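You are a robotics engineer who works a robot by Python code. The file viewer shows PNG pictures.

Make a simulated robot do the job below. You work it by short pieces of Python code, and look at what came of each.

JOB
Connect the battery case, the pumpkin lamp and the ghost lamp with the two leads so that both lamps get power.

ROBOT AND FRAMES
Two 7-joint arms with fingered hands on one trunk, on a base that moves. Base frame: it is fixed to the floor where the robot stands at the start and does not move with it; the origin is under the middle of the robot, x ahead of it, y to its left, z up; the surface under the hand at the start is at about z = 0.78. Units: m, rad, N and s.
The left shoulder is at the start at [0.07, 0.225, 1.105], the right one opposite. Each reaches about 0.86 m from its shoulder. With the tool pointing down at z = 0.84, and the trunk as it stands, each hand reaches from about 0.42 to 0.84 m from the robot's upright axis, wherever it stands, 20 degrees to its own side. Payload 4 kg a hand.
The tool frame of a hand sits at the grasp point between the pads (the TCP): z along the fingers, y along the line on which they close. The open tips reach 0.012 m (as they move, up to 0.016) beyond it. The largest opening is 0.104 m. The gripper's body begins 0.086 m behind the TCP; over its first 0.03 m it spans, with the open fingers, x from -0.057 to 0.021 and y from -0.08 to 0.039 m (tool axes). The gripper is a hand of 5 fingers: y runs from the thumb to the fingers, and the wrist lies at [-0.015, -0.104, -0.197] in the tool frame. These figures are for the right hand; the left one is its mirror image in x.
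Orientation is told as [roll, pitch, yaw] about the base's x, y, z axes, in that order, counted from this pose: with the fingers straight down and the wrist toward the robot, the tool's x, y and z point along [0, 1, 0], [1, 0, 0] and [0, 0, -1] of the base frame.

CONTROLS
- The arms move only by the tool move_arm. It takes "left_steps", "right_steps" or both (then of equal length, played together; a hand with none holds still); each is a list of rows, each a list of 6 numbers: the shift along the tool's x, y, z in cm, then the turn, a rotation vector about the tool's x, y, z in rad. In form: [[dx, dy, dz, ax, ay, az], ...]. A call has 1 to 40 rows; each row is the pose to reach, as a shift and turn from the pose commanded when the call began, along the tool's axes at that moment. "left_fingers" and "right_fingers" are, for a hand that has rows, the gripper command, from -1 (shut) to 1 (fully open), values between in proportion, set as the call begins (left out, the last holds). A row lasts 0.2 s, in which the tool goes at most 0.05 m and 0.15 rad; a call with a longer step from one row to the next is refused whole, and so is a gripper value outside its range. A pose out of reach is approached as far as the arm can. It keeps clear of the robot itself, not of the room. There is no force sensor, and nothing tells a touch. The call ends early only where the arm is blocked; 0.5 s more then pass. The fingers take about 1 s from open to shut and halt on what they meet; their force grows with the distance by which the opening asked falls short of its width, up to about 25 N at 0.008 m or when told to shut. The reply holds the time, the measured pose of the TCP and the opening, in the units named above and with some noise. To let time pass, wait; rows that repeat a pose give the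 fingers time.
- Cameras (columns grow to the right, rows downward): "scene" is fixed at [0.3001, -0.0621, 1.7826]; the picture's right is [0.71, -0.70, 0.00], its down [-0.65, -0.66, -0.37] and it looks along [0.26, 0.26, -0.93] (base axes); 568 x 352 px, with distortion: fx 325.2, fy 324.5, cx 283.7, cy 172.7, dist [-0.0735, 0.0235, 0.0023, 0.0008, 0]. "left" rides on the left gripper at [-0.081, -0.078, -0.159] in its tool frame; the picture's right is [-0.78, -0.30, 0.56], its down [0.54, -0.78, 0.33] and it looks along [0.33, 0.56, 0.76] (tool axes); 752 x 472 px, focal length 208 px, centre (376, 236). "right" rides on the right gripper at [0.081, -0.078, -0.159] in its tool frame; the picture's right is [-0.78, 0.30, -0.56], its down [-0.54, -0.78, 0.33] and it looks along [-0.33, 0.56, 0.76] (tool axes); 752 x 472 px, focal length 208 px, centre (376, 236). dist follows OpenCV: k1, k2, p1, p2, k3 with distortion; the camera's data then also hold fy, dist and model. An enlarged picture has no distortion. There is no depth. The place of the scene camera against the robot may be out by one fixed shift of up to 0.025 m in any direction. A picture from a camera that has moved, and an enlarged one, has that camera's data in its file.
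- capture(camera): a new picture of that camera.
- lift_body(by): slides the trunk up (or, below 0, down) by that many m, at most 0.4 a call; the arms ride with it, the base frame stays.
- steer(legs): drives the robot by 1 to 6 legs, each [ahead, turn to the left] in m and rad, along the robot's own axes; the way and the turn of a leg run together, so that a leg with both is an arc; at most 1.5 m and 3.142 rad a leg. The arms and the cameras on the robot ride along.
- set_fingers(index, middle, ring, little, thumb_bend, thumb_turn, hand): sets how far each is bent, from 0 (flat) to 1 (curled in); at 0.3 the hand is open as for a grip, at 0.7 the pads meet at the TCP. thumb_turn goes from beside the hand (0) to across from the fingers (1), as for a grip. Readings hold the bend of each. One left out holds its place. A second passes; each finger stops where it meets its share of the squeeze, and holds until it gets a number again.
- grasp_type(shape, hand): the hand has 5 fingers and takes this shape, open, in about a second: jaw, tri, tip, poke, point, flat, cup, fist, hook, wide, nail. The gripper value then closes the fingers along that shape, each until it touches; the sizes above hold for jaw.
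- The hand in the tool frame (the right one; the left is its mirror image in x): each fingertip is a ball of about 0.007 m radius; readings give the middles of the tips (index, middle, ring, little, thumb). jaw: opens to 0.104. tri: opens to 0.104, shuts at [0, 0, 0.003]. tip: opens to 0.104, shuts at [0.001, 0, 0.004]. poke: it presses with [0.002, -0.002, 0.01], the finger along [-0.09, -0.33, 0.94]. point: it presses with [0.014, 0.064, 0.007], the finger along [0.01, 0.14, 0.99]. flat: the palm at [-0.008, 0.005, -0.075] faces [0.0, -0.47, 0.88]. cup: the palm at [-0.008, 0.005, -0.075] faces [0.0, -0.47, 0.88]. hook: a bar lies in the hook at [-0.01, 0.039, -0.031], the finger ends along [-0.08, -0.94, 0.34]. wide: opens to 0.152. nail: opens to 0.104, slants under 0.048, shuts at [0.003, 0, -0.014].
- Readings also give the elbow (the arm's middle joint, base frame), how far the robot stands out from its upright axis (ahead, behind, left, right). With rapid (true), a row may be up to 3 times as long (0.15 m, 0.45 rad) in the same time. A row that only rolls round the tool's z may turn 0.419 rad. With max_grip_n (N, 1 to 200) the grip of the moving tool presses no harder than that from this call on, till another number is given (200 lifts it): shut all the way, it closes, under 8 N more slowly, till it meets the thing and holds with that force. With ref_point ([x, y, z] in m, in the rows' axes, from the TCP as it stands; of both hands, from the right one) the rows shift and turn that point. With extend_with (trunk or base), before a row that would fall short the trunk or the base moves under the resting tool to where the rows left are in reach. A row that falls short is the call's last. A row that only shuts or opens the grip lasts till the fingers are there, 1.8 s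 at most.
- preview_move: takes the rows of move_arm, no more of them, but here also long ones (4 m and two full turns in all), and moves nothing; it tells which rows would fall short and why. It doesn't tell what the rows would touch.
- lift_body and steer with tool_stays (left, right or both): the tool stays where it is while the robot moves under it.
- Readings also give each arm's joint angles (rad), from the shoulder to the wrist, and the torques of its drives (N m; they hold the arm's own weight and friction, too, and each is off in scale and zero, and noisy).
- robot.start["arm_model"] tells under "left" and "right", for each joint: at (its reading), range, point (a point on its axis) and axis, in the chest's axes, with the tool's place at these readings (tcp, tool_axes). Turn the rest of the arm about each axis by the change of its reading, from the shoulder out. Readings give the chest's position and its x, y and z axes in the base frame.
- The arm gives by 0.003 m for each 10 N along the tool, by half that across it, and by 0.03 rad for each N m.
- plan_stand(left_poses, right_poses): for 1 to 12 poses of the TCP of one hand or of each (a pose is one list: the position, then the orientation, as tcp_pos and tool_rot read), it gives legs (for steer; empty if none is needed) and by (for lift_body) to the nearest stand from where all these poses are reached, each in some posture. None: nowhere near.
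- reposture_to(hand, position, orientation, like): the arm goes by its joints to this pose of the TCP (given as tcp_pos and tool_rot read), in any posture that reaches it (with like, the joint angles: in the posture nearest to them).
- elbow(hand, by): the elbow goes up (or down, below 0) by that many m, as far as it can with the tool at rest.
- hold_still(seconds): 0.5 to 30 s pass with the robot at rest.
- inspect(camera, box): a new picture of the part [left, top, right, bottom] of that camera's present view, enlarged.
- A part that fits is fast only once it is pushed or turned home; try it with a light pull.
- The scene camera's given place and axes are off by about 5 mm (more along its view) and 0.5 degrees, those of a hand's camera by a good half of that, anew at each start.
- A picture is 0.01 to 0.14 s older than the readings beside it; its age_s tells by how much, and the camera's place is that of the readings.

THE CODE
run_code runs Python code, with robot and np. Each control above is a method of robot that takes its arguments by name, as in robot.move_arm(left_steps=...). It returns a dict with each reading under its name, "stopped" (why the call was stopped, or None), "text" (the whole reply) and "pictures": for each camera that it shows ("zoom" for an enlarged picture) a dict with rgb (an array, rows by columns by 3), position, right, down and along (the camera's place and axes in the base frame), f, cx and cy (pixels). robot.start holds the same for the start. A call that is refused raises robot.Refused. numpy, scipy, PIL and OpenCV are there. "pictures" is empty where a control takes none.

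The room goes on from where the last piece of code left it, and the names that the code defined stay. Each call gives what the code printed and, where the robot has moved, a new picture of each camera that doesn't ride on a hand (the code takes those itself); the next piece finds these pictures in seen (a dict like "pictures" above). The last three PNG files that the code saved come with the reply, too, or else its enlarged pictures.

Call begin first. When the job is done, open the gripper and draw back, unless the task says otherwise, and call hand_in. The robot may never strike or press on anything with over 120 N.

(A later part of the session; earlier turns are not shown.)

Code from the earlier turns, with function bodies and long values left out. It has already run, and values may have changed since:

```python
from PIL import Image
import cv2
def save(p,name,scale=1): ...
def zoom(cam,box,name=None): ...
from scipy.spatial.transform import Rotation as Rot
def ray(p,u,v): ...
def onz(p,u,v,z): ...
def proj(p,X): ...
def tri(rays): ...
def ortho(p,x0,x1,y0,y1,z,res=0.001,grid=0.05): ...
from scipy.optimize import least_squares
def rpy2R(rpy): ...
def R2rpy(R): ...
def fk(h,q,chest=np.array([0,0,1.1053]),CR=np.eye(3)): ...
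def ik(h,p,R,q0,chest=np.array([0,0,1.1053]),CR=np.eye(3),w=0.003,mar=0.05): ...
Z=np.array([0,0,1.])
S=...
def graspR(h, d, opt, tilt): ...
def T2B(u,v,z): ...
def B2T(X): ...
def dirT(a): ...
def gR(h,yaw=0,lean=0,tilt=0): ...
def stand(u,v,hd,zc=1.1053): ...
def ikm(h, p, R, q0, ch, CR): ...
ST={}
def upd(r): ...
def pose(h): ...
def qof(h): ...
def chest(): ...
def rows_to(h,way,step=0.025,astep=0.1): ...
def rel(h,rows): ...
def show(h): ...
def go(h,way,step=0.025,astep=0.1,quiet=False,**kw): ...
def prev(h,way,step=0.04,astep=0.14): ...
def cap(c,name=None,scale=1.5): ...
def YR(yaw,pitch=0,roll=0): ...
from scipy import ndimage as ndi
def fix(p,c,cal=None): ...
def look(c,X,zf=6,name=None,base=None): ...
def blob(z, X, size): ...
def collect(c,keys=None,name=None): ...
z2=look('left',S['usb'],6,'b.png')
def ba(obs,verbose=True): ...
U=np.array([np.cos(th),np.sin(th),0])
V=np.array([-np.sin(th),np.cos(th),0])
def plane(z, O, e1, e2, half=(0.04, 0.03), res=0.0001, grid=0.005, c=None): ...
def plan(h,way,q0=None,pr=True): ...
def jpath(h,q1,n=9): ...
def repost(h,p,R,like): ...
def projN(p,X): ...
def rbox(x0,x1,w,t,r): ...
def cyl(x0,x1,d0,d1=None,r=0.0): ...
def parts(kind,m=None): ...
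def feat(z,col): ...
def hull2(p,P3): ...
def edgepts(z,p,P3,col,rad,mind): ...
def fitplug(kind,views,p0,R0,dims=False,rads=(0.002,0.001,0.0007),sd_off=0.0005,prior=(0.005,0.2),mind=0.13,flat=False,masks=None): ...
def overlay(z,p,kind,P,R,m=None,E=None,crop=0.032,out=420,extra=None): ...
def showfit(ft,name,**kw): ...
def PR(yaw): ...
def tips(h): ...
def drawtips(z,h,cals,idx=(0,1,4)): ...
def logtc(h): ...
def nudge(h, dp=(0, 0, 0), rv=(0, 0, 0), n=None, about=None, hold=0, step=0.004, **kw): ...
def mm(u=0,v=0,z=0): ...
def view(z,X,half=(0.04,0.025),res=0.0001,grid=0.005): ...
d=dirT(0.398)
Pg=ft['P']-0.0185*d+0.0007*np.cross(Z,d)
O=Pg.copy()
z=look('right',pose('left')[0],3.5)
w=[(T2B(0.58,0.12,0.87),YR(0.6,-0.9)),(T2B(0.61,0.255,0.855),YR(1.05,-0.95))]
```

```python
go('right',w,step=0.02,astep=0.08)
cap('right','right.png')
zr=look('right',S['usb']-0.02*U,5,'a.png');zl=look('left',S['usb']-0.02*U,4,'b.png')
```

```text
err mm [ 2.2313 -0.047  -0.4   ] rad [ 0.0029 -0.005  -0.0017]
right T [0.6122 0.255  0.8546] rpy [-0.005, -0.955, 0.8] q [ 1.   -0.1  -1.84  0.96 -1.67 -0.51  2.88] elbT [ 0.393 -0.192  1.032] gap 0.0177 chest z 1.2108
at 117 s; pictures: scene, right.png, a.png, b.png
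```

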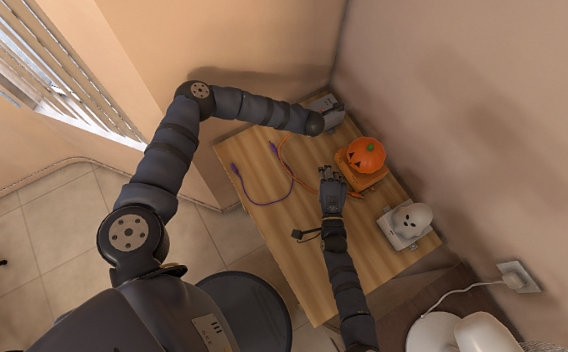

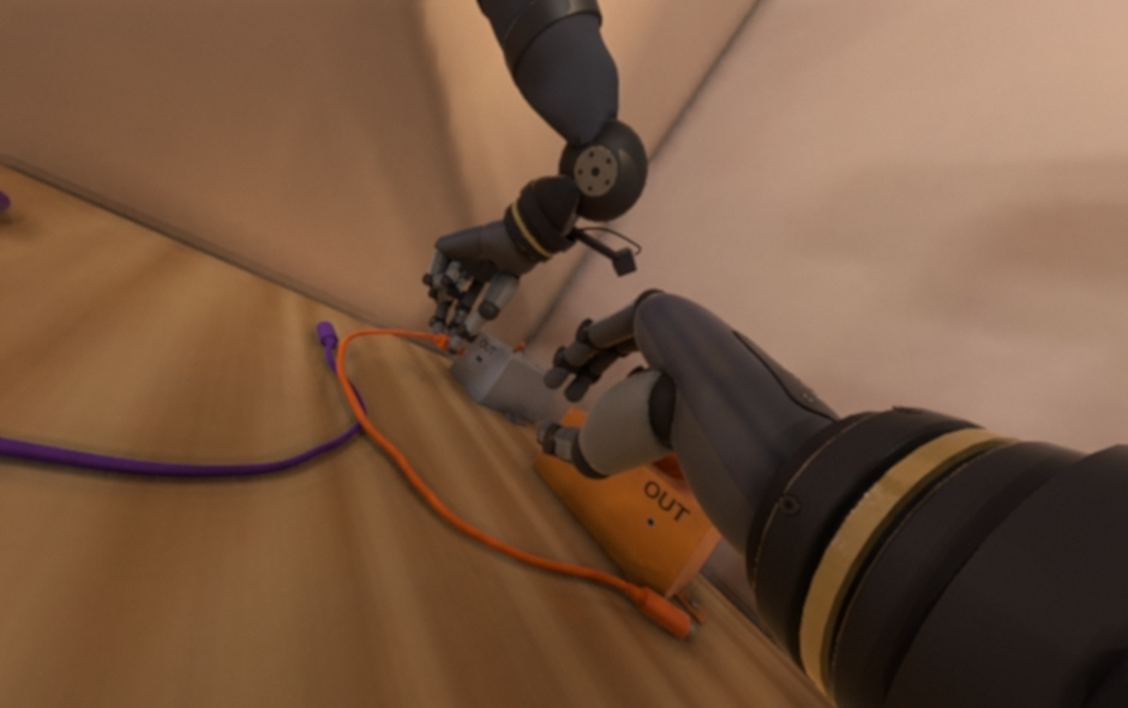

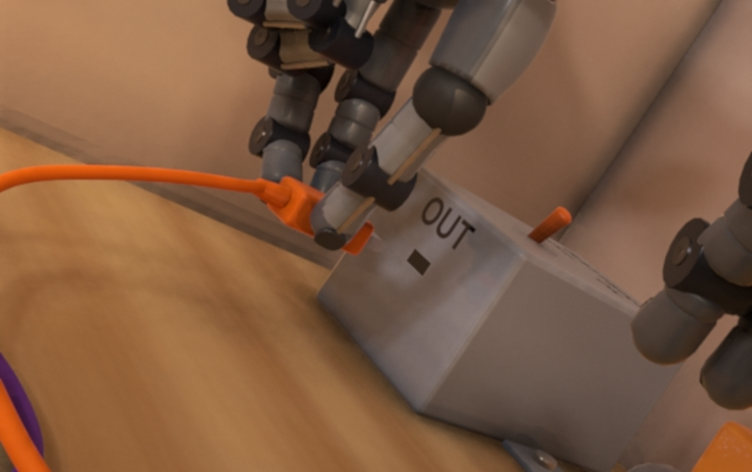

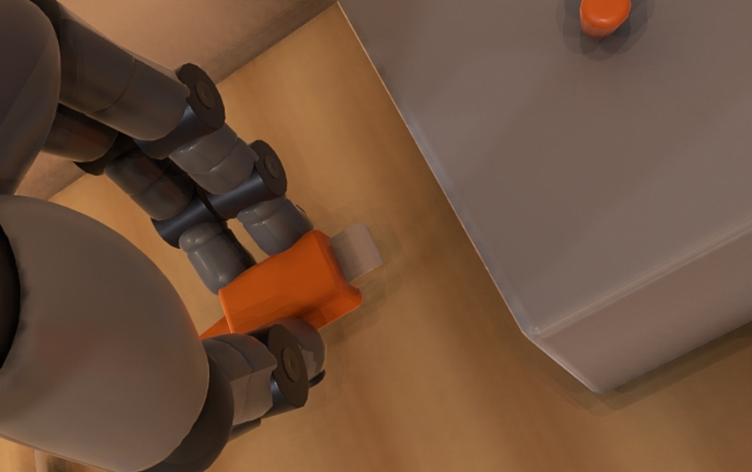

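```python
def anchor(z,X,uv):
    # shift the picture's centre so that X projects to uv
    p=fix(z,z['cam']);dlt=np.array(uv)-proj(p,X);z2=dict(z);z2['cx']=z['cx']+dlt[0];z2['cy']=z['cy']+dlt[1]
    print(z['cam'],'anchor shift mm',dlt/(p['f']/((X-p['position'])@p['along']))*1000);return z2
zr=look('right',S['usb']-0.01*U,6);b=blob(zr,S['usb'],0.009);zra=anchor(zr,S['usb'],b[1])
b=blob(z2,S['usb'],0.009);z2a=anchor(z2,S['usb'],b[1])
Image.fromarray(np.concatenate([plane(q,S['usb'],-V,Z,(0.05,0.045),0.00016) for q in (zra,z2a)],1)).save('a.png')
zl=look('left',S['usb']-0.02*U-0.01*V,4)
Image.fromarray(plane(zl,S['usb']+0.03*Z,-V,U,(0.06,0.05),0.00015)).save('b.png')
p,R=pose('left')
ft=fitplug('usb',[zl,zra],p+0.0175*U-0.0055*Z-0.0015*V,PR(0),rads=(0.004,0.003,0.0015,0.0007),sd_off=0.0003,mind=0.12)
showfit(ft,'c.png',out=560)
```

```text
right anchor shift mm [-0.7242  1.2415]
left anchor shift mm [-0.0209 -1.9634]
front T [0.6626 0.4533 0.821 ] yaw 0.027 pitch(up) 0.008 roll 0.004 off [-0.15  0.03  0.15  0.09] {'L': 0.03, 'w': 0.018, 't': 0.012, 'l': 0.009, 'tw': 0.012, 'tt': 0.0045}
at 117 s; pictures: a.png, b.png, c.png
```

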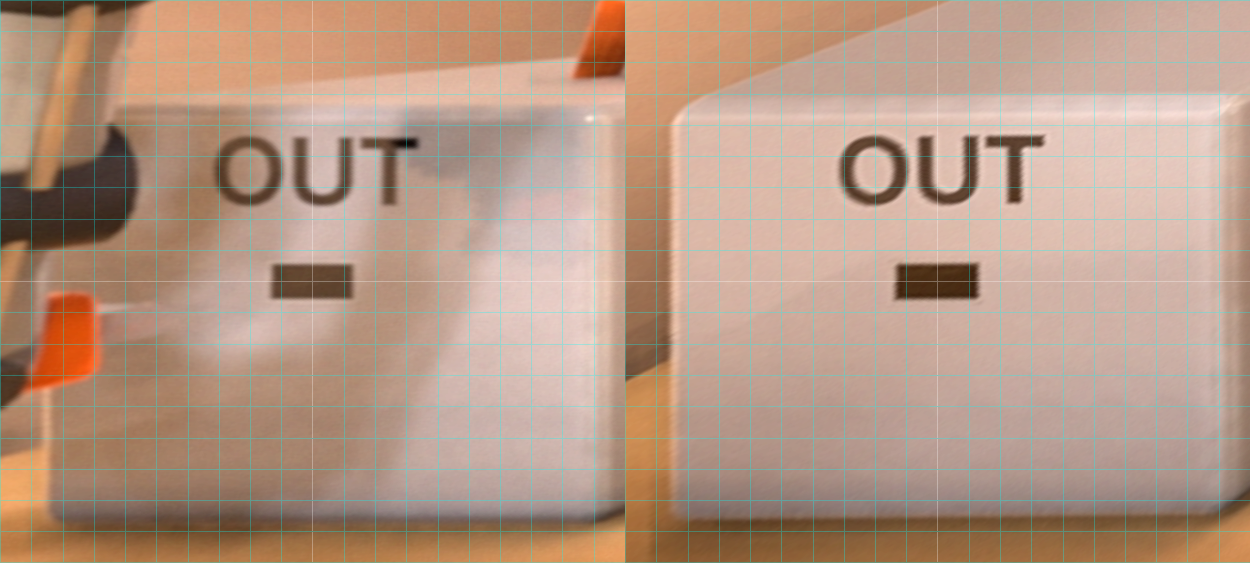

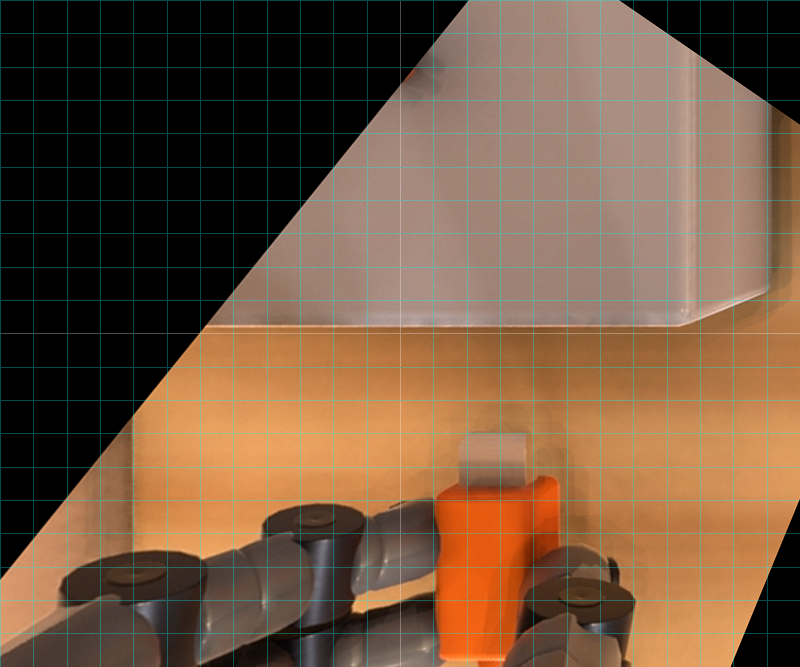

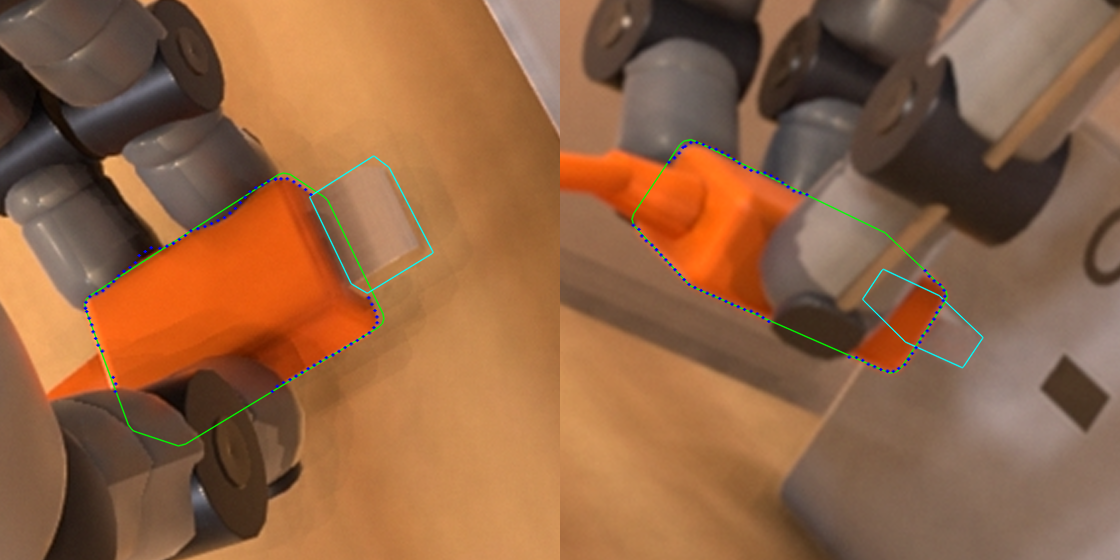

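```python
def feat(z,col):
    a=np.asarray(z['rgb']).astype(np.float32)+6
    if col=='orange': f=np.log(a[...,0]/a[...,1])
    elif col=='purple': f=np.log(a[...,2]/a[...,1])
    elif col=='grey': f=np.log(a[...,2]/a[...,0])
    elif col=='amber': f=np.log(a[...,0]/a[...,2])
    return cv2.GaussianBlur(f,(0,0),0.8)
def edgepts(z,p,P3,col,rad,mind,N=120):
    poly,_=hull2(p,P3)
    if 'feat'+col not in z: z['feat'+col]=feat(z,col)
    f=z['feat'+col];out=[]
    cl=np.vstack([poly,poly[:1]]);seg=np.linalg.norm(np.diff(cl,axis=0),axis=1);cs=np.r_[0,np.cumsum(seg)]
    for s in np.linspace(0,cs[-1],N,endpoint=False):
        i=min(np.searchsorted(cs,s,'right')-1,len(seg)-1);d=(cl[i+1]-cl[i])/max(seg[i],1e-9);q=cl[i]+d*(s-cs[i]);n=np.array([d[1],-d[0]])
        ts=np.arange(-rad-3,rad+3.01,0.5);pp=q+ts[:,None]*n
        if pp.min()<1 or pp[:,0].max()>f.shape[1]-2 or pp[:,1].max()>f.shape[0]-2: continue
        v=ndi.map_coordinates(f,[pp[:,1],pp[:,0]],order=1);g=v[:-8]-v[8:];j=np.argmax(g)
        if g[j]<mind or j==0 or j==len(g)-1: continue
        out.append(q+n*ts[j+4])
    return np.array(out).reshape(-1,2)
BOX={'usb':dict(c=S['usb'].copy(),w=0.085,top=0.029,bot=0.039,d=0.106,col='grey')}
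def boxpts(b):
    P=rbox(0,b['d'],b['w'],b['top']+b['bot'],0.002);P[:,2]+=(b['top']-b['bot'])/2
    return b['c']+P@np.stack([U,V,Z],0)
def fitbox(b,views,free,dims=(),rads=(0.003,0.0012),name=None,mind=0.1):
    # views with free=True get a camera shift (3) ; others stay
    ps=[fix(z,z['cam']) for z in views];n=len(views);x=np.zeros(3*n+len(dims))
    sc=[p['f']/((b['c']-p['position'])@p['along']) for p in ps]
    def state(x):
        bb=dict(b)
        for i,k in enumerate(dims): bb[k]=b[k]+x[3*n+i]
        return bb,[dict(p,position=p['position']+x[3*i:3*i+3]) for i,p in enumerate(ps)]
    for rad in rads:
        bb,pp=state(x);E=[edgepts(z,p,boxpts(bb),b['col'],rad*s,mind,400) for z,p,s in zip(views,pp,sc)]
        def f(x):
            bb,pp=state(x);B=boxpts(bb);res=[]
            for p,e,s in zip(pp,E,sc):
                _,eq=hull2(p,B);res.append((e@eq[:,:2].T+eq[:,2]).max(1)/s/0.00015)
            res=np.concatenate(res);res=np.sign(res)*np.sqrt(np.log1p(res**2))*0.4
            return np.r_[res,x[:3*n]/np.repeat([0.001 if fr else 0.00002 for fr in free],3),x[3*n:]/0.003]
        x=least_squares(f,x,x_scale=1e-3,max_nfev=40).x
    bb,pp=state(x);ims=[]
    for z,p,e in zip(views,pp,E):
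        im=np.asarray(z['rgb']).astype(np.uint8).copy();poly,_=hull2(p,boxpts(bb));cv2.polylines(im,[np.round(poly*16).astype(np.int32)],True,(0,255,0),1,cv2.LINE_AA,4)
        for q in e: cv2.circle(im,(int(q[0]),int(q[1])),1,(0,0,255),-1)
        ims.append(im)
    if name: Image.fromarray(np.concatenate(ims,0)).save(name)
    print('cam shifts mm',[B2T(x[3*i:3*i+3]).round(4)*1000 for i in range(n)],{k:round(bb[k],4) for k in dims})
    return bb,[dict(z,position=np.array(z['position'])+x[3*i:3*i+3]) for i,z in enumerate(views)]
bb,_=fitbox(BOX['usb'],[zra,z2a],[False,False],dims=('w','top','bot'),name='a.png')
zl=look('left',S['usb']-0.0*U-0.01*V,2.6)
_,(zla,)=fitbox(bb,[zl],[True],name='b.png')
```

```text
cam shifts mm [array([-0.,  0., -0.]), array([-0.,  0.,  0.])] {'w': np.float64(0.0882), 'top': np.float64(0.0279), 'bot': np.float64(0.0393)}
cam shifts mm [array([-0.9,  0. , -3.3])] {}
at 117 s; pictures: a.png, b.png
```

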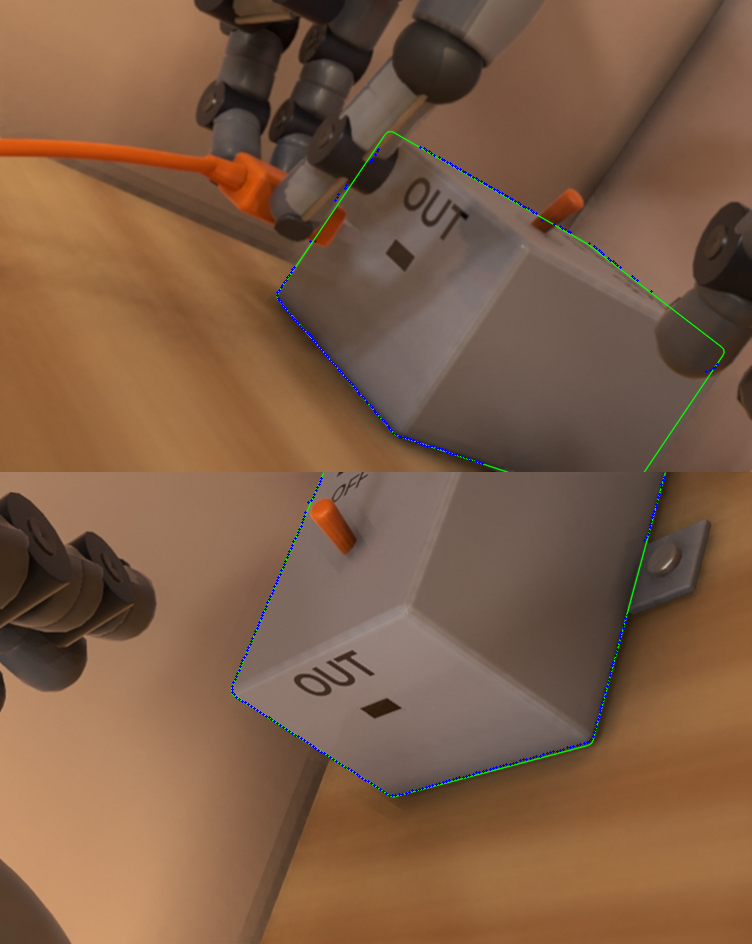

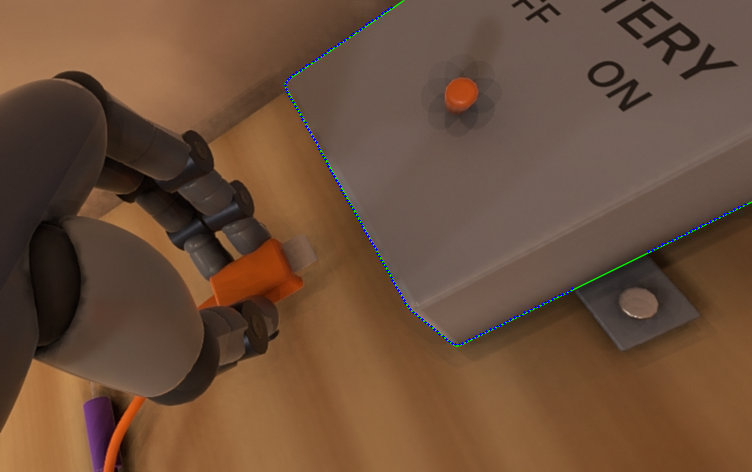

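```python
BOX['usb']=bb
def rep(ft,k):
    tip=ft['P']+ft['R'][:,0]*ft['m']['l'];print('tip - socket mm',(B2T(tip-S[k])*1000).round(2));return tip-S[k]
def meas_usb(P,R,sock=True):
    zr=look('right',S['usb']-0.01*U,6)
    if sock:
        b=blob(zr,S['usb'],0.009);zra=anchor(zr,S['usb'],b[1])
    else: zra=dict(zr,cx=zr['cx']+ANC[0],cy=zr['cy']+ANC[1])
    zw=look('left',S['usb']-0.01*V,2.6);_,(zla,)=fitbox(BOX['usb'],[zw],[True])
    zl=look('left',P,6);zl['position']=zla['position']
    ft=fitplug('usb',[zl,zra],P,R,rads=(0.003,0.0015,0.0007),sd_off=0.0002,mind=0.12)
    showfit(ft,'c.png',out=560,extra=[S['usb']]);rep(ft,'usb');return ft
ft=meas_usb(ft['P'],ft['R'])
e=S['usb']-0.012*U-ft['P'];dd=B2T(ft['R'][:,0]);yaw=np.arctan2(dd[1],dd[0])
nudge('left',e,rv=-yaw*Z,about=ft['P'],hold=2)
ft=meas_usb(S['usb']-0.012*U,PR(0))
```

```text
right anchor shift mm [-0.7247  1.2457]
cam shifts mm [array([-0.9,  0. , -3.3])] {}
front T [0.6617 0.452  0.8212] yaw 0.055 pitch(up) 0.001 roll 0.004 off [ 0.02  0.04  0.01 -0.04] {'L': 0.03, 'w': 0.018, 't': 0.012, 'l': 0.009, 'tw': 0.012, 'tt': 0.0045}
tip - socket mm [-21.92  -1.36   0.48]
right anchor shift mm [0.4286 1.1798]
cam shifts mm [array([-1.5,  0.2, -2.3])] {}
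front T [0.6794 0.4539 0.8204] yaw -0.001 pitch(up) -0.004 roll 0.016 off [ 0.03  0.04  0.01 -0.05] {'L': 0.03, 'w': 0.018, 't': 0.012, 'l': 0.009, 'tw': 0.012, 'tt': 0.0045}
tip - socket mm [-4.22  0.01 -0.35]
at 119 s; pictures: scene, c.png
```

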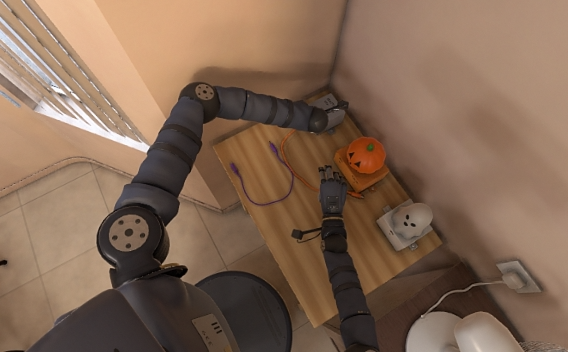

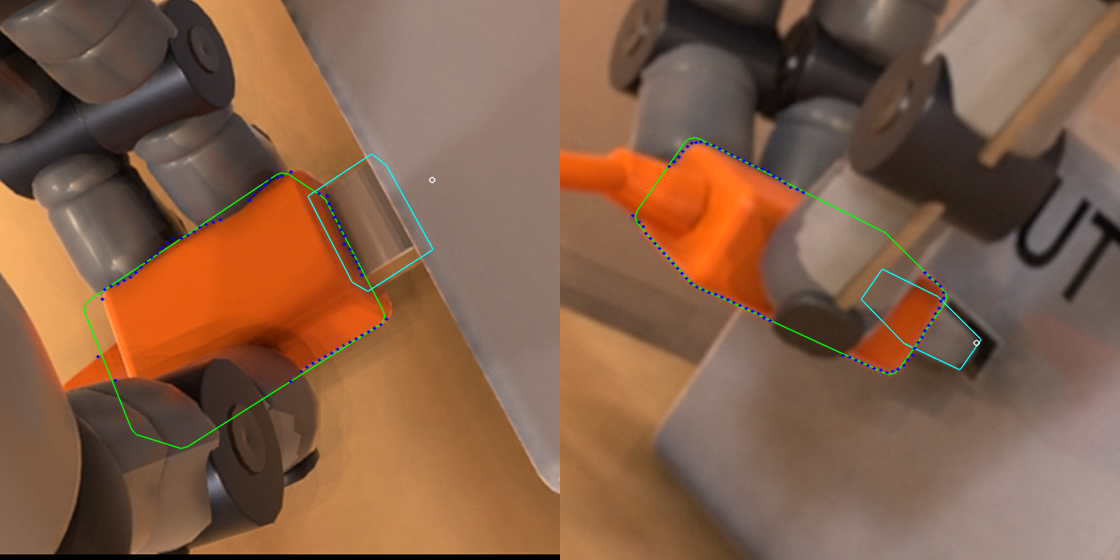

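```python
def meas_usb(P,R):
    zr=look('right',S['usb']-0.01*U,6);_,(zra,)=fitbox(BOX['usb'],[zr],[True],name='a.png')
    zw=look('left',S['usb']-0.01*V,2.6);_,(zla,)=fitbox(BOX['usb'],[zw],[True])
    zl=look('left',P,6);zl['position']=zla['position']
    ft=fitplug('usb',[zl,zra],P,R,rads=(0.003,0.0015,0.0007),sd_off=0.0002,mind=0.12)
    showfit(ft,'c.png',out=560,extra=[S['usb']]);rep(ft,'usb');return ft
_=fitbox(BOX['usb'],[zra],[True])
ft=meas_usb(S['usb']-0.011*U,PR(0))
Image.fromarray(view(ft['views'][1],S['usb'],(0.025,0.018),0.00006)).save('b.png')
```

```text
cam shifts mm [array([ 0.7,  1. , -0.4])] {}
cam shifts mm [array([ 0.5, -0.6,  1.3])] {}
cam shifts mm [array([-1.5,  0.2, -2.3])] {}
front T [0.6809 0.4535 0.8209] yaw 0.007 pitch(up) -0.006 roll 0.019 off [-0.1   0.01  0.09  0.07] {'L': 0.03, 'w': 0.018, 't': 0.012, 'l': 0.009, 'tw': 0.012, 'tt': 0.0045}
tip - socket mm [-2.66 -0.25  0.16]
at 119 s; pictures: a.png, c.png, b.png
```

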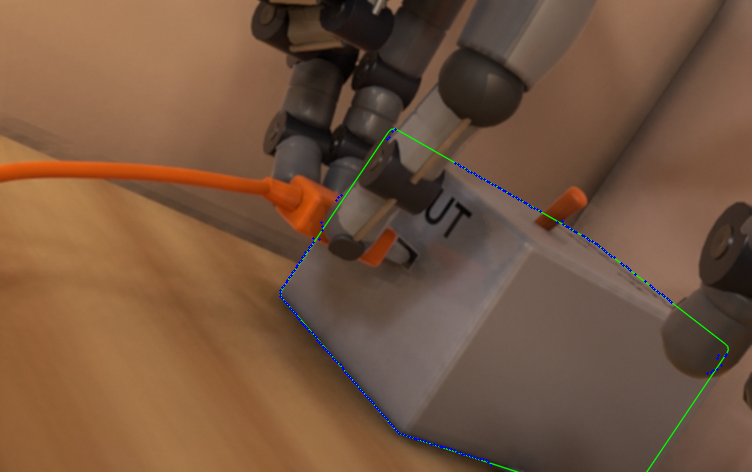

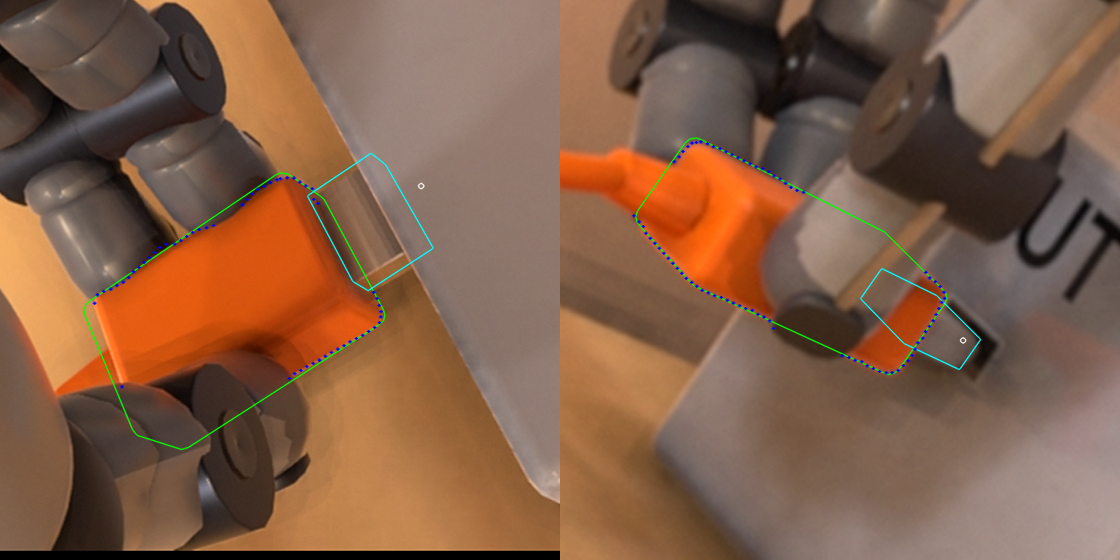

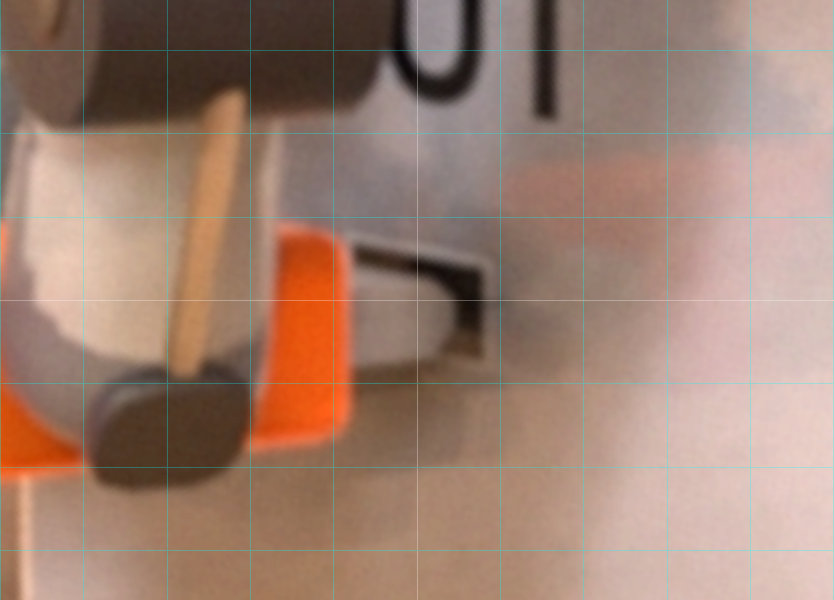

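```python
print(ST['left_joint torques'],B2T(pose('left')[0]))
nudge('left',mm(5,0.2,0.1),step=0.001,hold=1)
print(ST['left_joint torques'],B2T(pose('left')[0]),ST['left_fingertips'])
z=look('right',S['usb']-0.01*U,6);Image.fromarray(view(z,S['usb']-0.01*U,(0.035,0.022),0.00008)).save('b.png')
z=look('left',S['usb']-0.02*U,5,'a.png')
```

```text
[13.66, 1.66, 5.9, -0.95, -0.74, -0.33, 0.05] [0.664  0.4571 0.8267]
[14.9, 0.75, 6.72, -0.79, -0.83, 0.32, 0.1] [0.6664 0.4556 0.8265] [[-0.0093, 0.0128, 0.0035], [0.0114, 0.0112, 0.0045], [0.0254, -0.0046, -0.0661], [0.0368, -0.0061, -0.0706], [0.0001, -0.0163, 0.0031]]
at 120 s; pictures: scene, b.png, a.png
```

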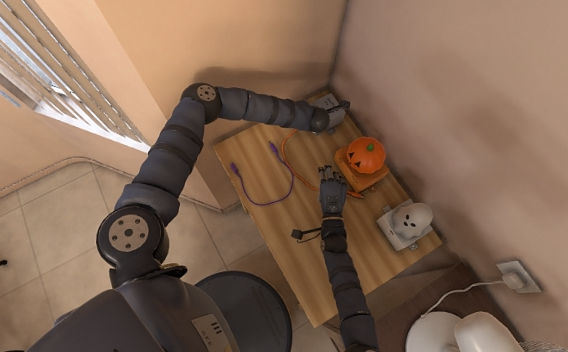

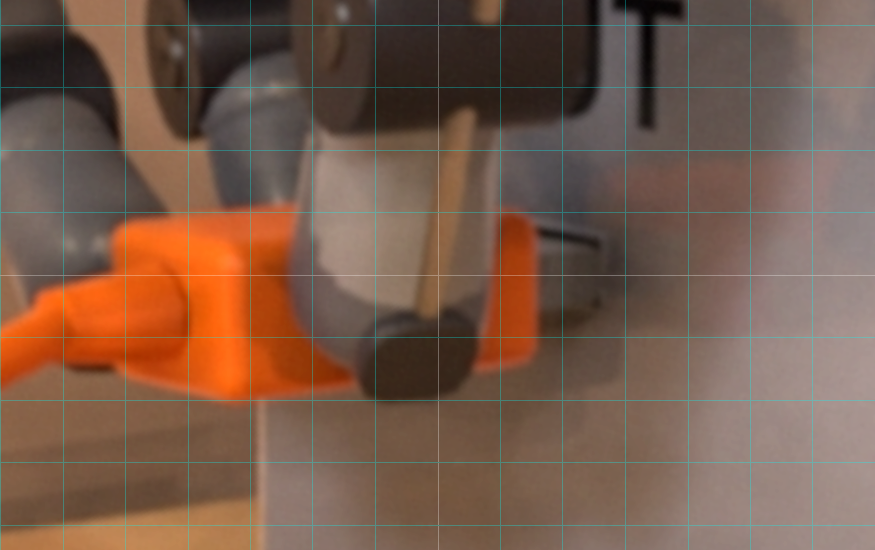

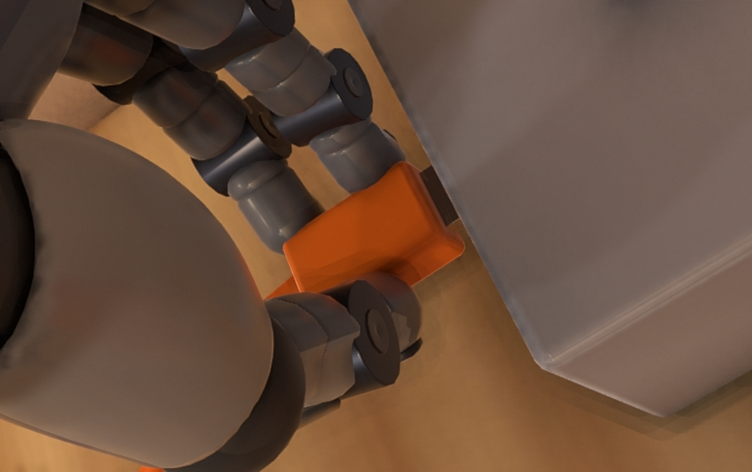

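```python
ft=meas_usb(S['usb']-0.0085*U,PR(0))
def jac(h):
    ch,CR=chest();q=qof(h);p,R,_=fk(h,q,ch,CR);J=np.zeros((6,7))
    for i in range(7):
        dq=q.copy();dq[i]+=1e-4;p2,R2,_=fk(h,dq,ch,CR);J[:3,i]=B2T(p2-p)/1e-4;J[3:,i]=B2T(Rot.from_matrix(R2@R.T).as_rotvec())/1e-4
    return J
print(jac('left')[:3])
```

```text
cam shifts mm [array([-0.9,  0.7, -0.1])] {}
cam shifts mm [array([-2.1,  0.2, -1.8])] {}
front T [0.6839 0.4526 0.8208] yaw 0.011 pitch(up) 0.006 roll 0.008 off [-0.07  0.02  0.06  0.04] {'L': 0.03, 'w': 0.018, 't': 0.012, 'l': 0.009, 'tw': 0.012, 'tt': 0.0045}
tip - socket mm [ 0.24 -1.14  0.14]
[[ 0.3837 -0.2287  0.26   -0.0623 -0.1208  0.1735  0.0354]
 [-0.0188  0.5907 -0.1791 -0.4007 -0.1408 -0.1348  0.0092]
 [ 0.5098  0.0549  0.2425 -0.0564 -0.0974 -0.0365  0.0117]]
at 120 s; pictures: a.png, c.png
```

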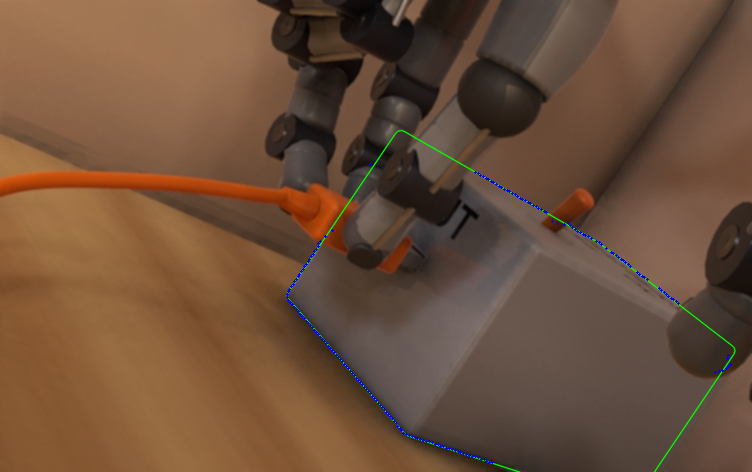

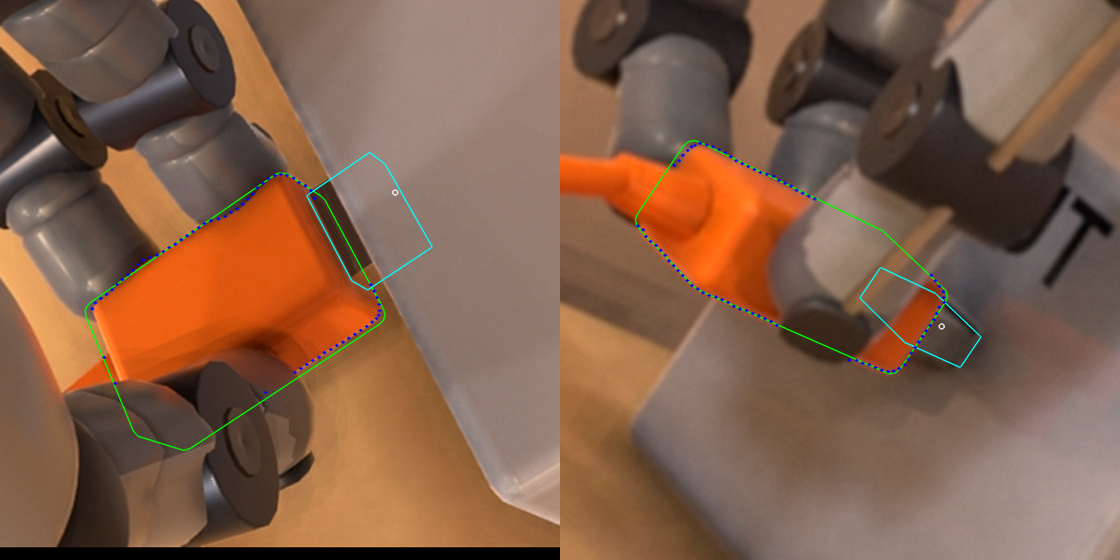

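```python
nudge('left',mm(-3.2,0.8,0),step=0.001,hold=2)
print(ST['left_joint torques'],B2T(pose('left')[0]),ST['left_fingertips'])
ft=meas_usb(S['usb']-0.010*U,PR(0))
Image.fromarray(view(ft['views'][1],S['usb'],(0.025,0.018),0.00006)).save('b.png')
```

```text
[13.26, 2.17, 5.78, -1.18, -0.63, -0.39, -0.04] [0.6657 0.4574 0.8261] [[-0.0093, 0.0128, 0.0035], [0.0089, 0.0108, 0.0046], [0.0254, -0.0046, -0.0661], [0.0368, -0.0061, -0.0706], [-0.0013, -0.0157, 0.0032]]
cam shifts mm [array([-0.9,  0.8, -0.1])] {}
cam shifts mm [array([-2.2, -0.5, -1.8])] {}
front T [0.6837 0.4535 0.8207] yaw 0.018 pitch(up) 0.001 roll 0.019 off [-0.13 -0.    0.09  0.09] {'L': 0.03, 'w': 0.018, 't': 0.012, 'l': 0.009, 'tw': 0.012, 'tt': 0.0045}
tip - socket mm [ 0.13 -0.25  0.03]
at 122 s; pictures: scene, a.png, c.png, b.png
```

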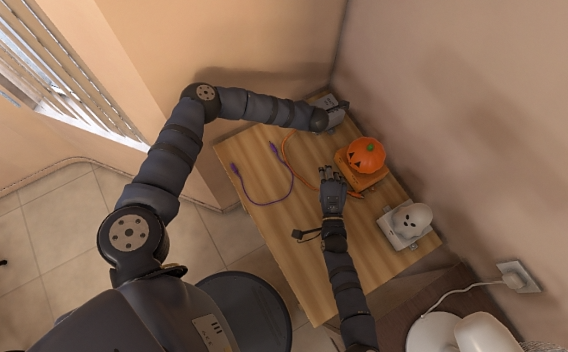

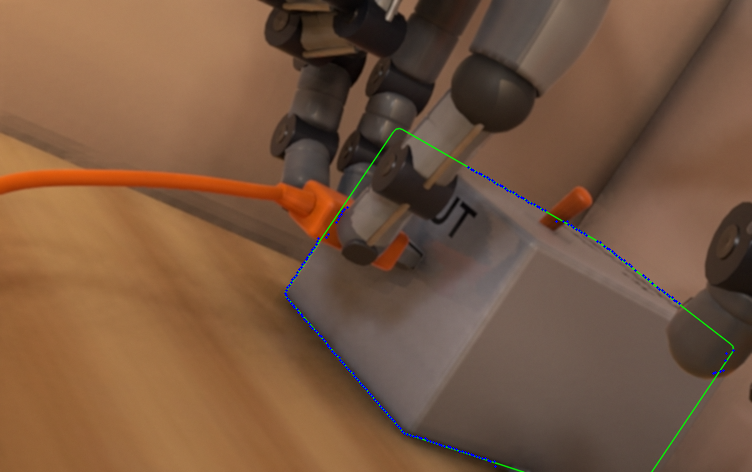

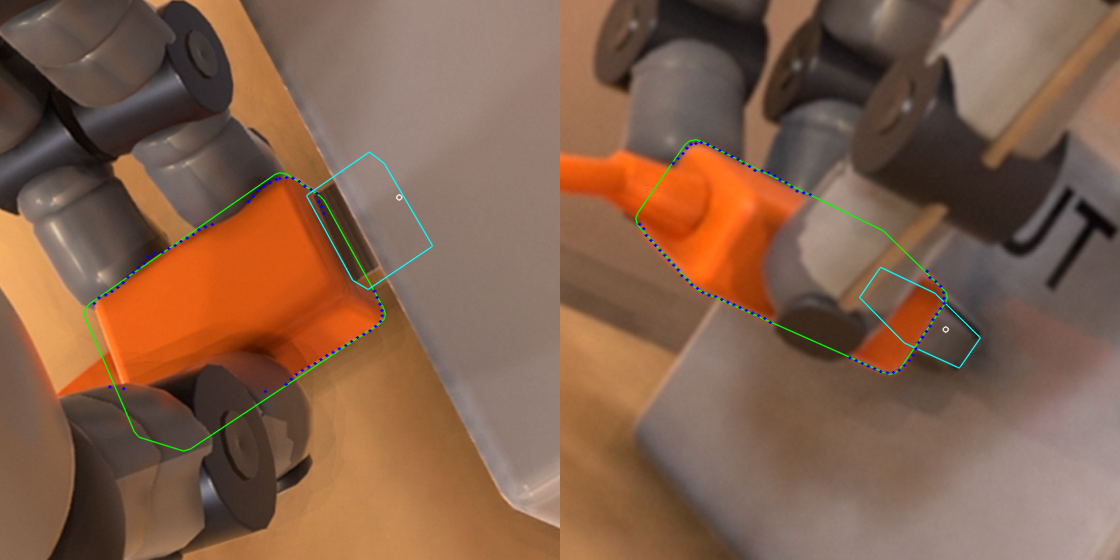

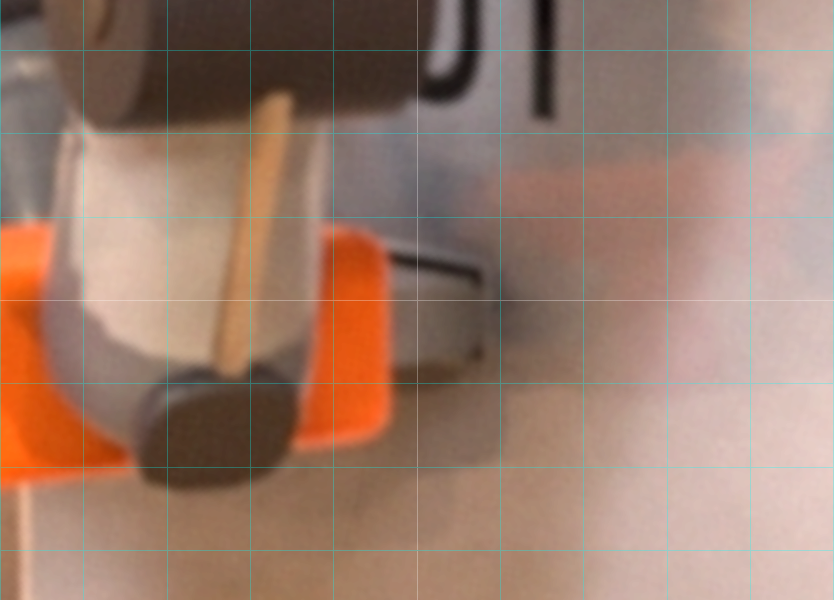

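```python
tau0=np.array(ST['left_joint torques'])
def force(h,tau0):
    J=jac(h)[:3];dt=np.array(ST[h+'_joint torques'])-tau0;w=np.array([1,1,1,2,4,4,4])
    return np.linalg.lstsq((J*w).T,dt*w,rcond=None)[0].round(1)
nudge('left',mm(3,0.5,0),step=0.001,hold=1)
print(force('left',tau0),B2T(pose('left')[0]),ST['left_fingertips'])
ft=meas_usb(S['usb']-0.008*U,PR(0))
Image.fromarray(view(ft['views'][1],S['usb'],(0.025,0.018),0.00006)).save('b.png')
```

```text
[ 2.1 -0.7  0.8] [0.6667 0.4582 0.8258] [[-0.0093, 0.0128, 0.0035], [0.0089, 0.0108, 0.0046], [0.0254, -0.0046, -0.0661], [0.0368, -0.0061, -0.0706], [-0.0001, -0.0159, 0.0025]]
cam shifts mm [array([-0.9,  0.8, -0.1])] {}
cam shifts mm [array([-0.9, -0.5, -1.7])] {}
front T [0.6852 0.4546 0.8204] yaw -0.005 pitch(up) 0.010 roll 0.018 off [ 0.06  0.05  0.03 -0.08] {'L': 0.03, 'w': 0.018, 't': 0.012, 'l': 0.009, 'tw': 0.012, 'tt': 0.0045}
tip - socket mm [ 1.62  0.71 -0.17]
at 123 s; pictures: scene, a.png, c.png, b.png
```

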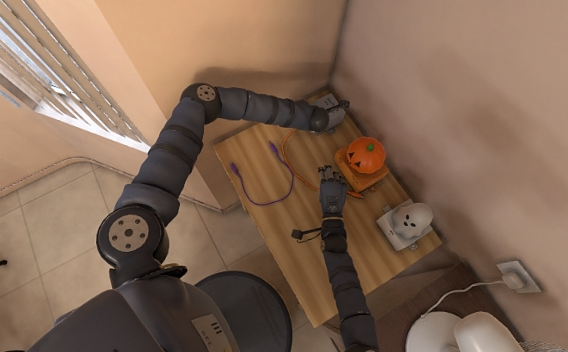

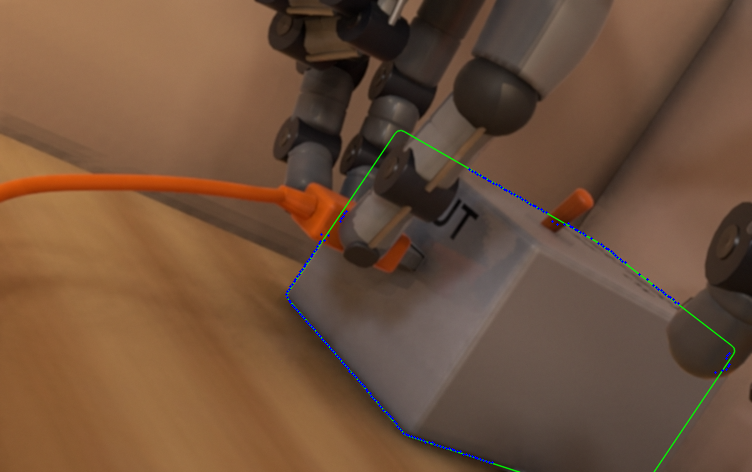

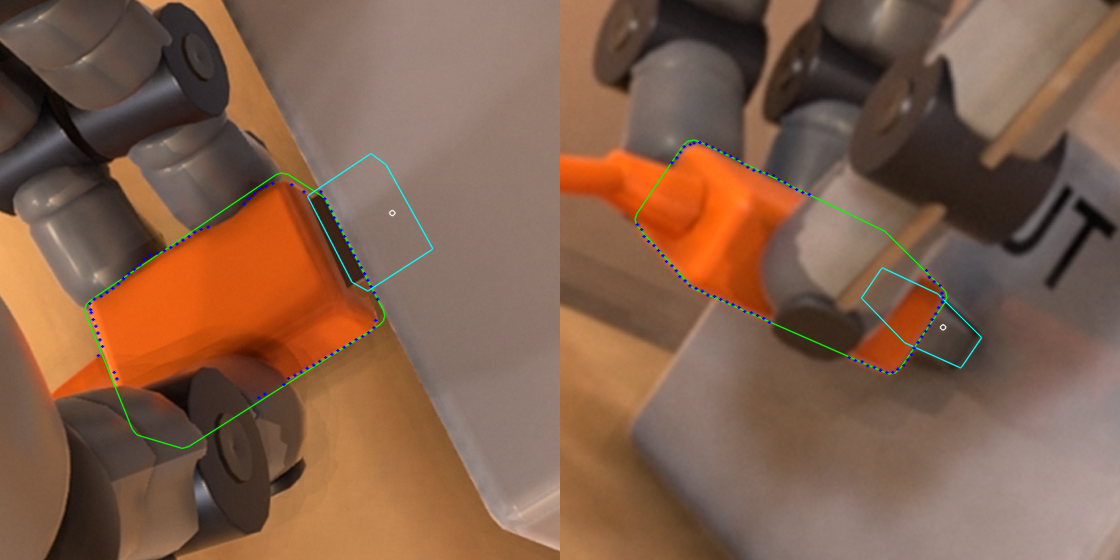

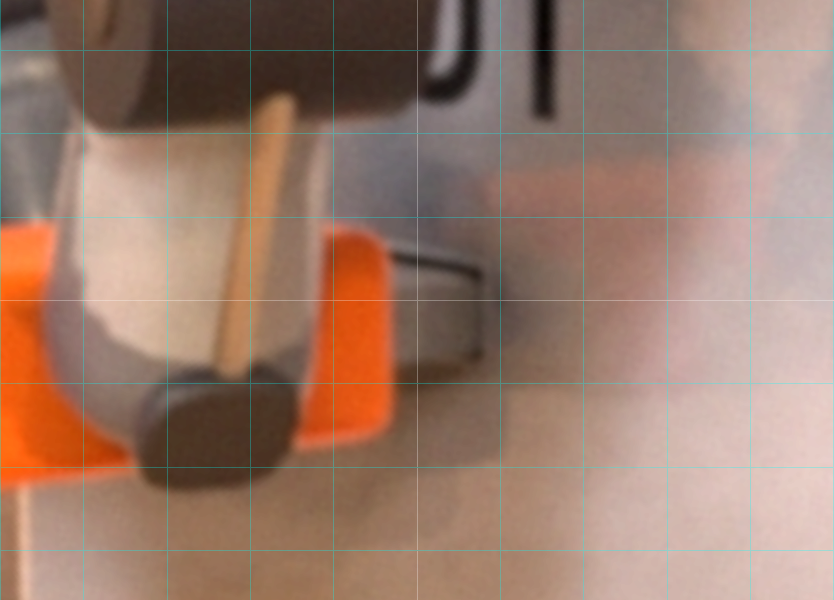

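```python
import io,contextlib
def quiet(f,*a,**k):
    with contextlib.redirect_stdout(io.StringIO()): return f(*a,**k)
ims=[]
for i in range(3):
    nudge('left',mm(2,-0.1,0),step=0.001,hold=1)
    Fq=force('left',tau0);ft=quiet(meas_usb,ft['P']+0.001*U,PR(0))
    print(Fq,B2T(pose('left')[0]),[ST['left_fingertips'][j] for j in(0,1,4)]);rep(ft,'usb')
    ims.append(view(ft['views'][1],S['usb']-0.012*U,(0.03,0.014),0.00008))
    if Fq[0]>6: break
Image.fromarray(np.concatenate(ims,0)).save('b.png')
```

```text
[ 3.8 -1.4  0.1] [0.6673 0.4579 0.8258] [[-0.0093, 0.0128, 0.0035], [0.0089, 0.0108, 0.0046], [-0.0001, -0.0159, 0.0025]]
tip - socket mm [ 1.56  0.24 -0.  ]
[ 6.8 -1.8 -0.4] [0.6691 0.4582 0.8266] [[-0.0093, 0.0128, 0.0035], [0.0089, 0.0108, 0.0046], [-0.0001, -0.0159, 0.0025]]
tip - socket mm [1.67 0.3  0.24]
at 125 s; pictures: scene, a.png, c.png, b.png
```

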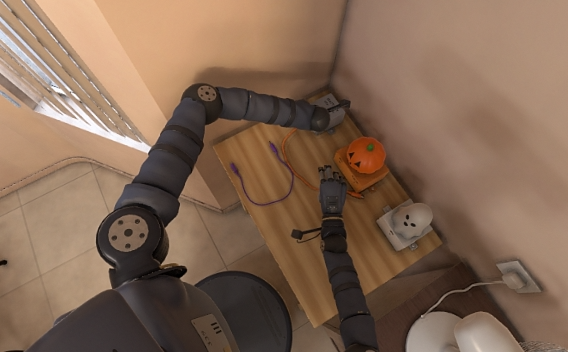

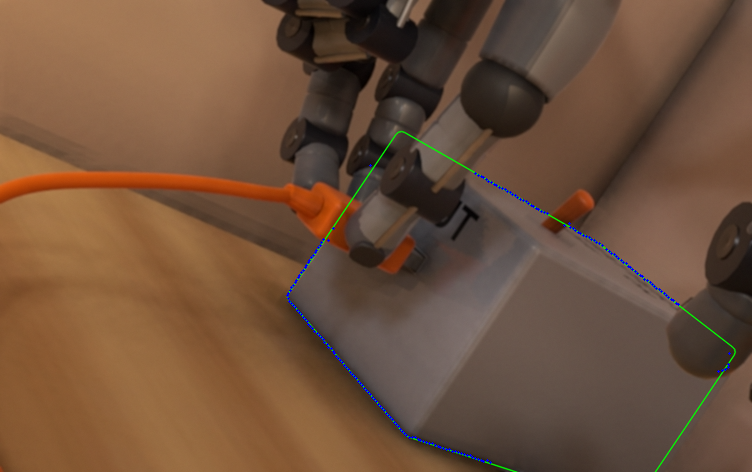

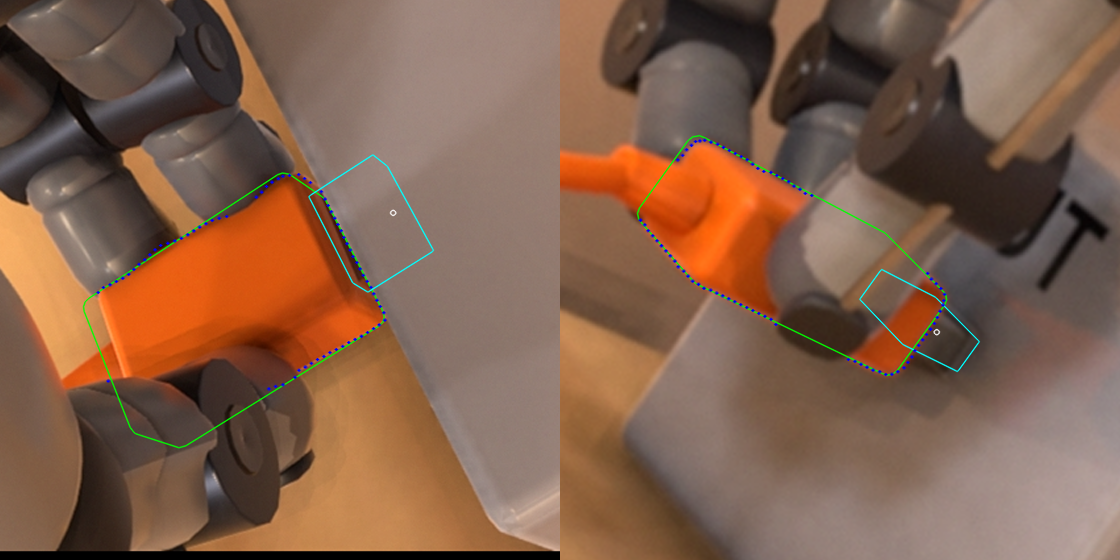

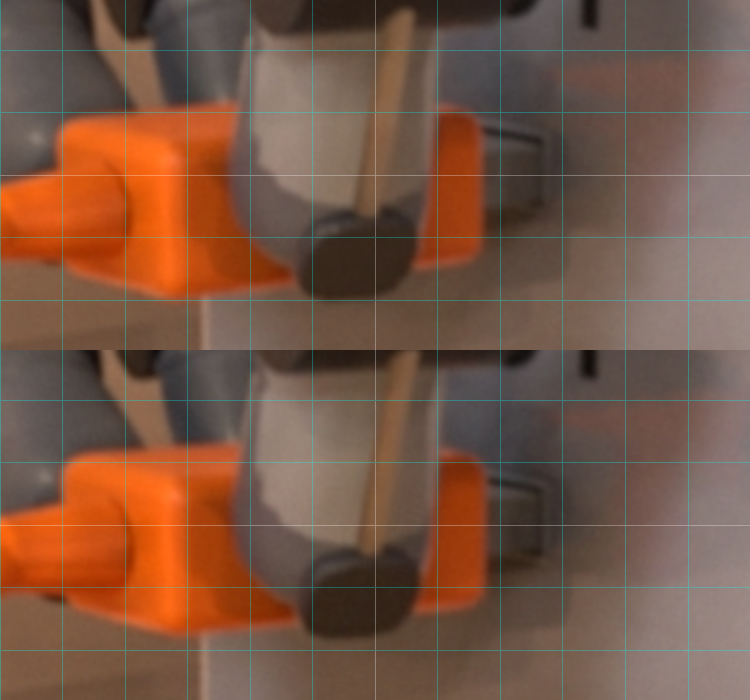

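```python
ims=[]
for i in range(3):
    nudge('left',mm(1.5,0.15,-0.15),step=0.001,hold=1)
    Fq=force('left',tau0);ft=quiet(meas_usb,ft['P']+0.001*U,PR(0))
    print(Fq,B2T(pose('left')[0]),ST['left_tool_rot'],[ST['left_fingertips'][j] for j in(0,1,4)]);rep(ft,'usb')
    ims.append(view(ft['views'][1],S['usb']-0.012*U,(0.03,0.014),0.00008))
    if Fq[0]>11: break
Image.fromarray(np.concatenate(ims,0)).save('b.png')
```

```text
[ 7.4 -1.7  0.2] [0.6693 0.4594 0.8255] [-0.073, -0.002, 1.238] [[-0.0086, 0.012, 0.0029], [0.0089, 0.0108, 0.0046], [-0.0001, -0.0159, 0.0025]]
tip - socket mm [ 4.14  0.91 -0.15]
[ 8.  -1.6  0.2] [0.6697 0.4594 0.8253] [-0.073, -0.004, 1.238] [[-0.0086, 0.012, 0.0029], [0.0089, 0.0108, 0.0046], [-0.0001, -0.0159, 0.0025]]
tip - socket mm [ 4.69  0.89 -0.33]
[ 9.6 -1.4 -0.4] [0.672  0.4579 0.826 ] [-0.073, -0.004, 1.238] [[-0.0086, 0.012, 0.0029], [0.0089, 0.0108, 0.0046], [-0.0001, -0.0159, 0.0025]]
tip - socket mm [ 5.28  0.9  -0.21]
at 127 s; pictures: scene, a.png, c.png, b.png
```

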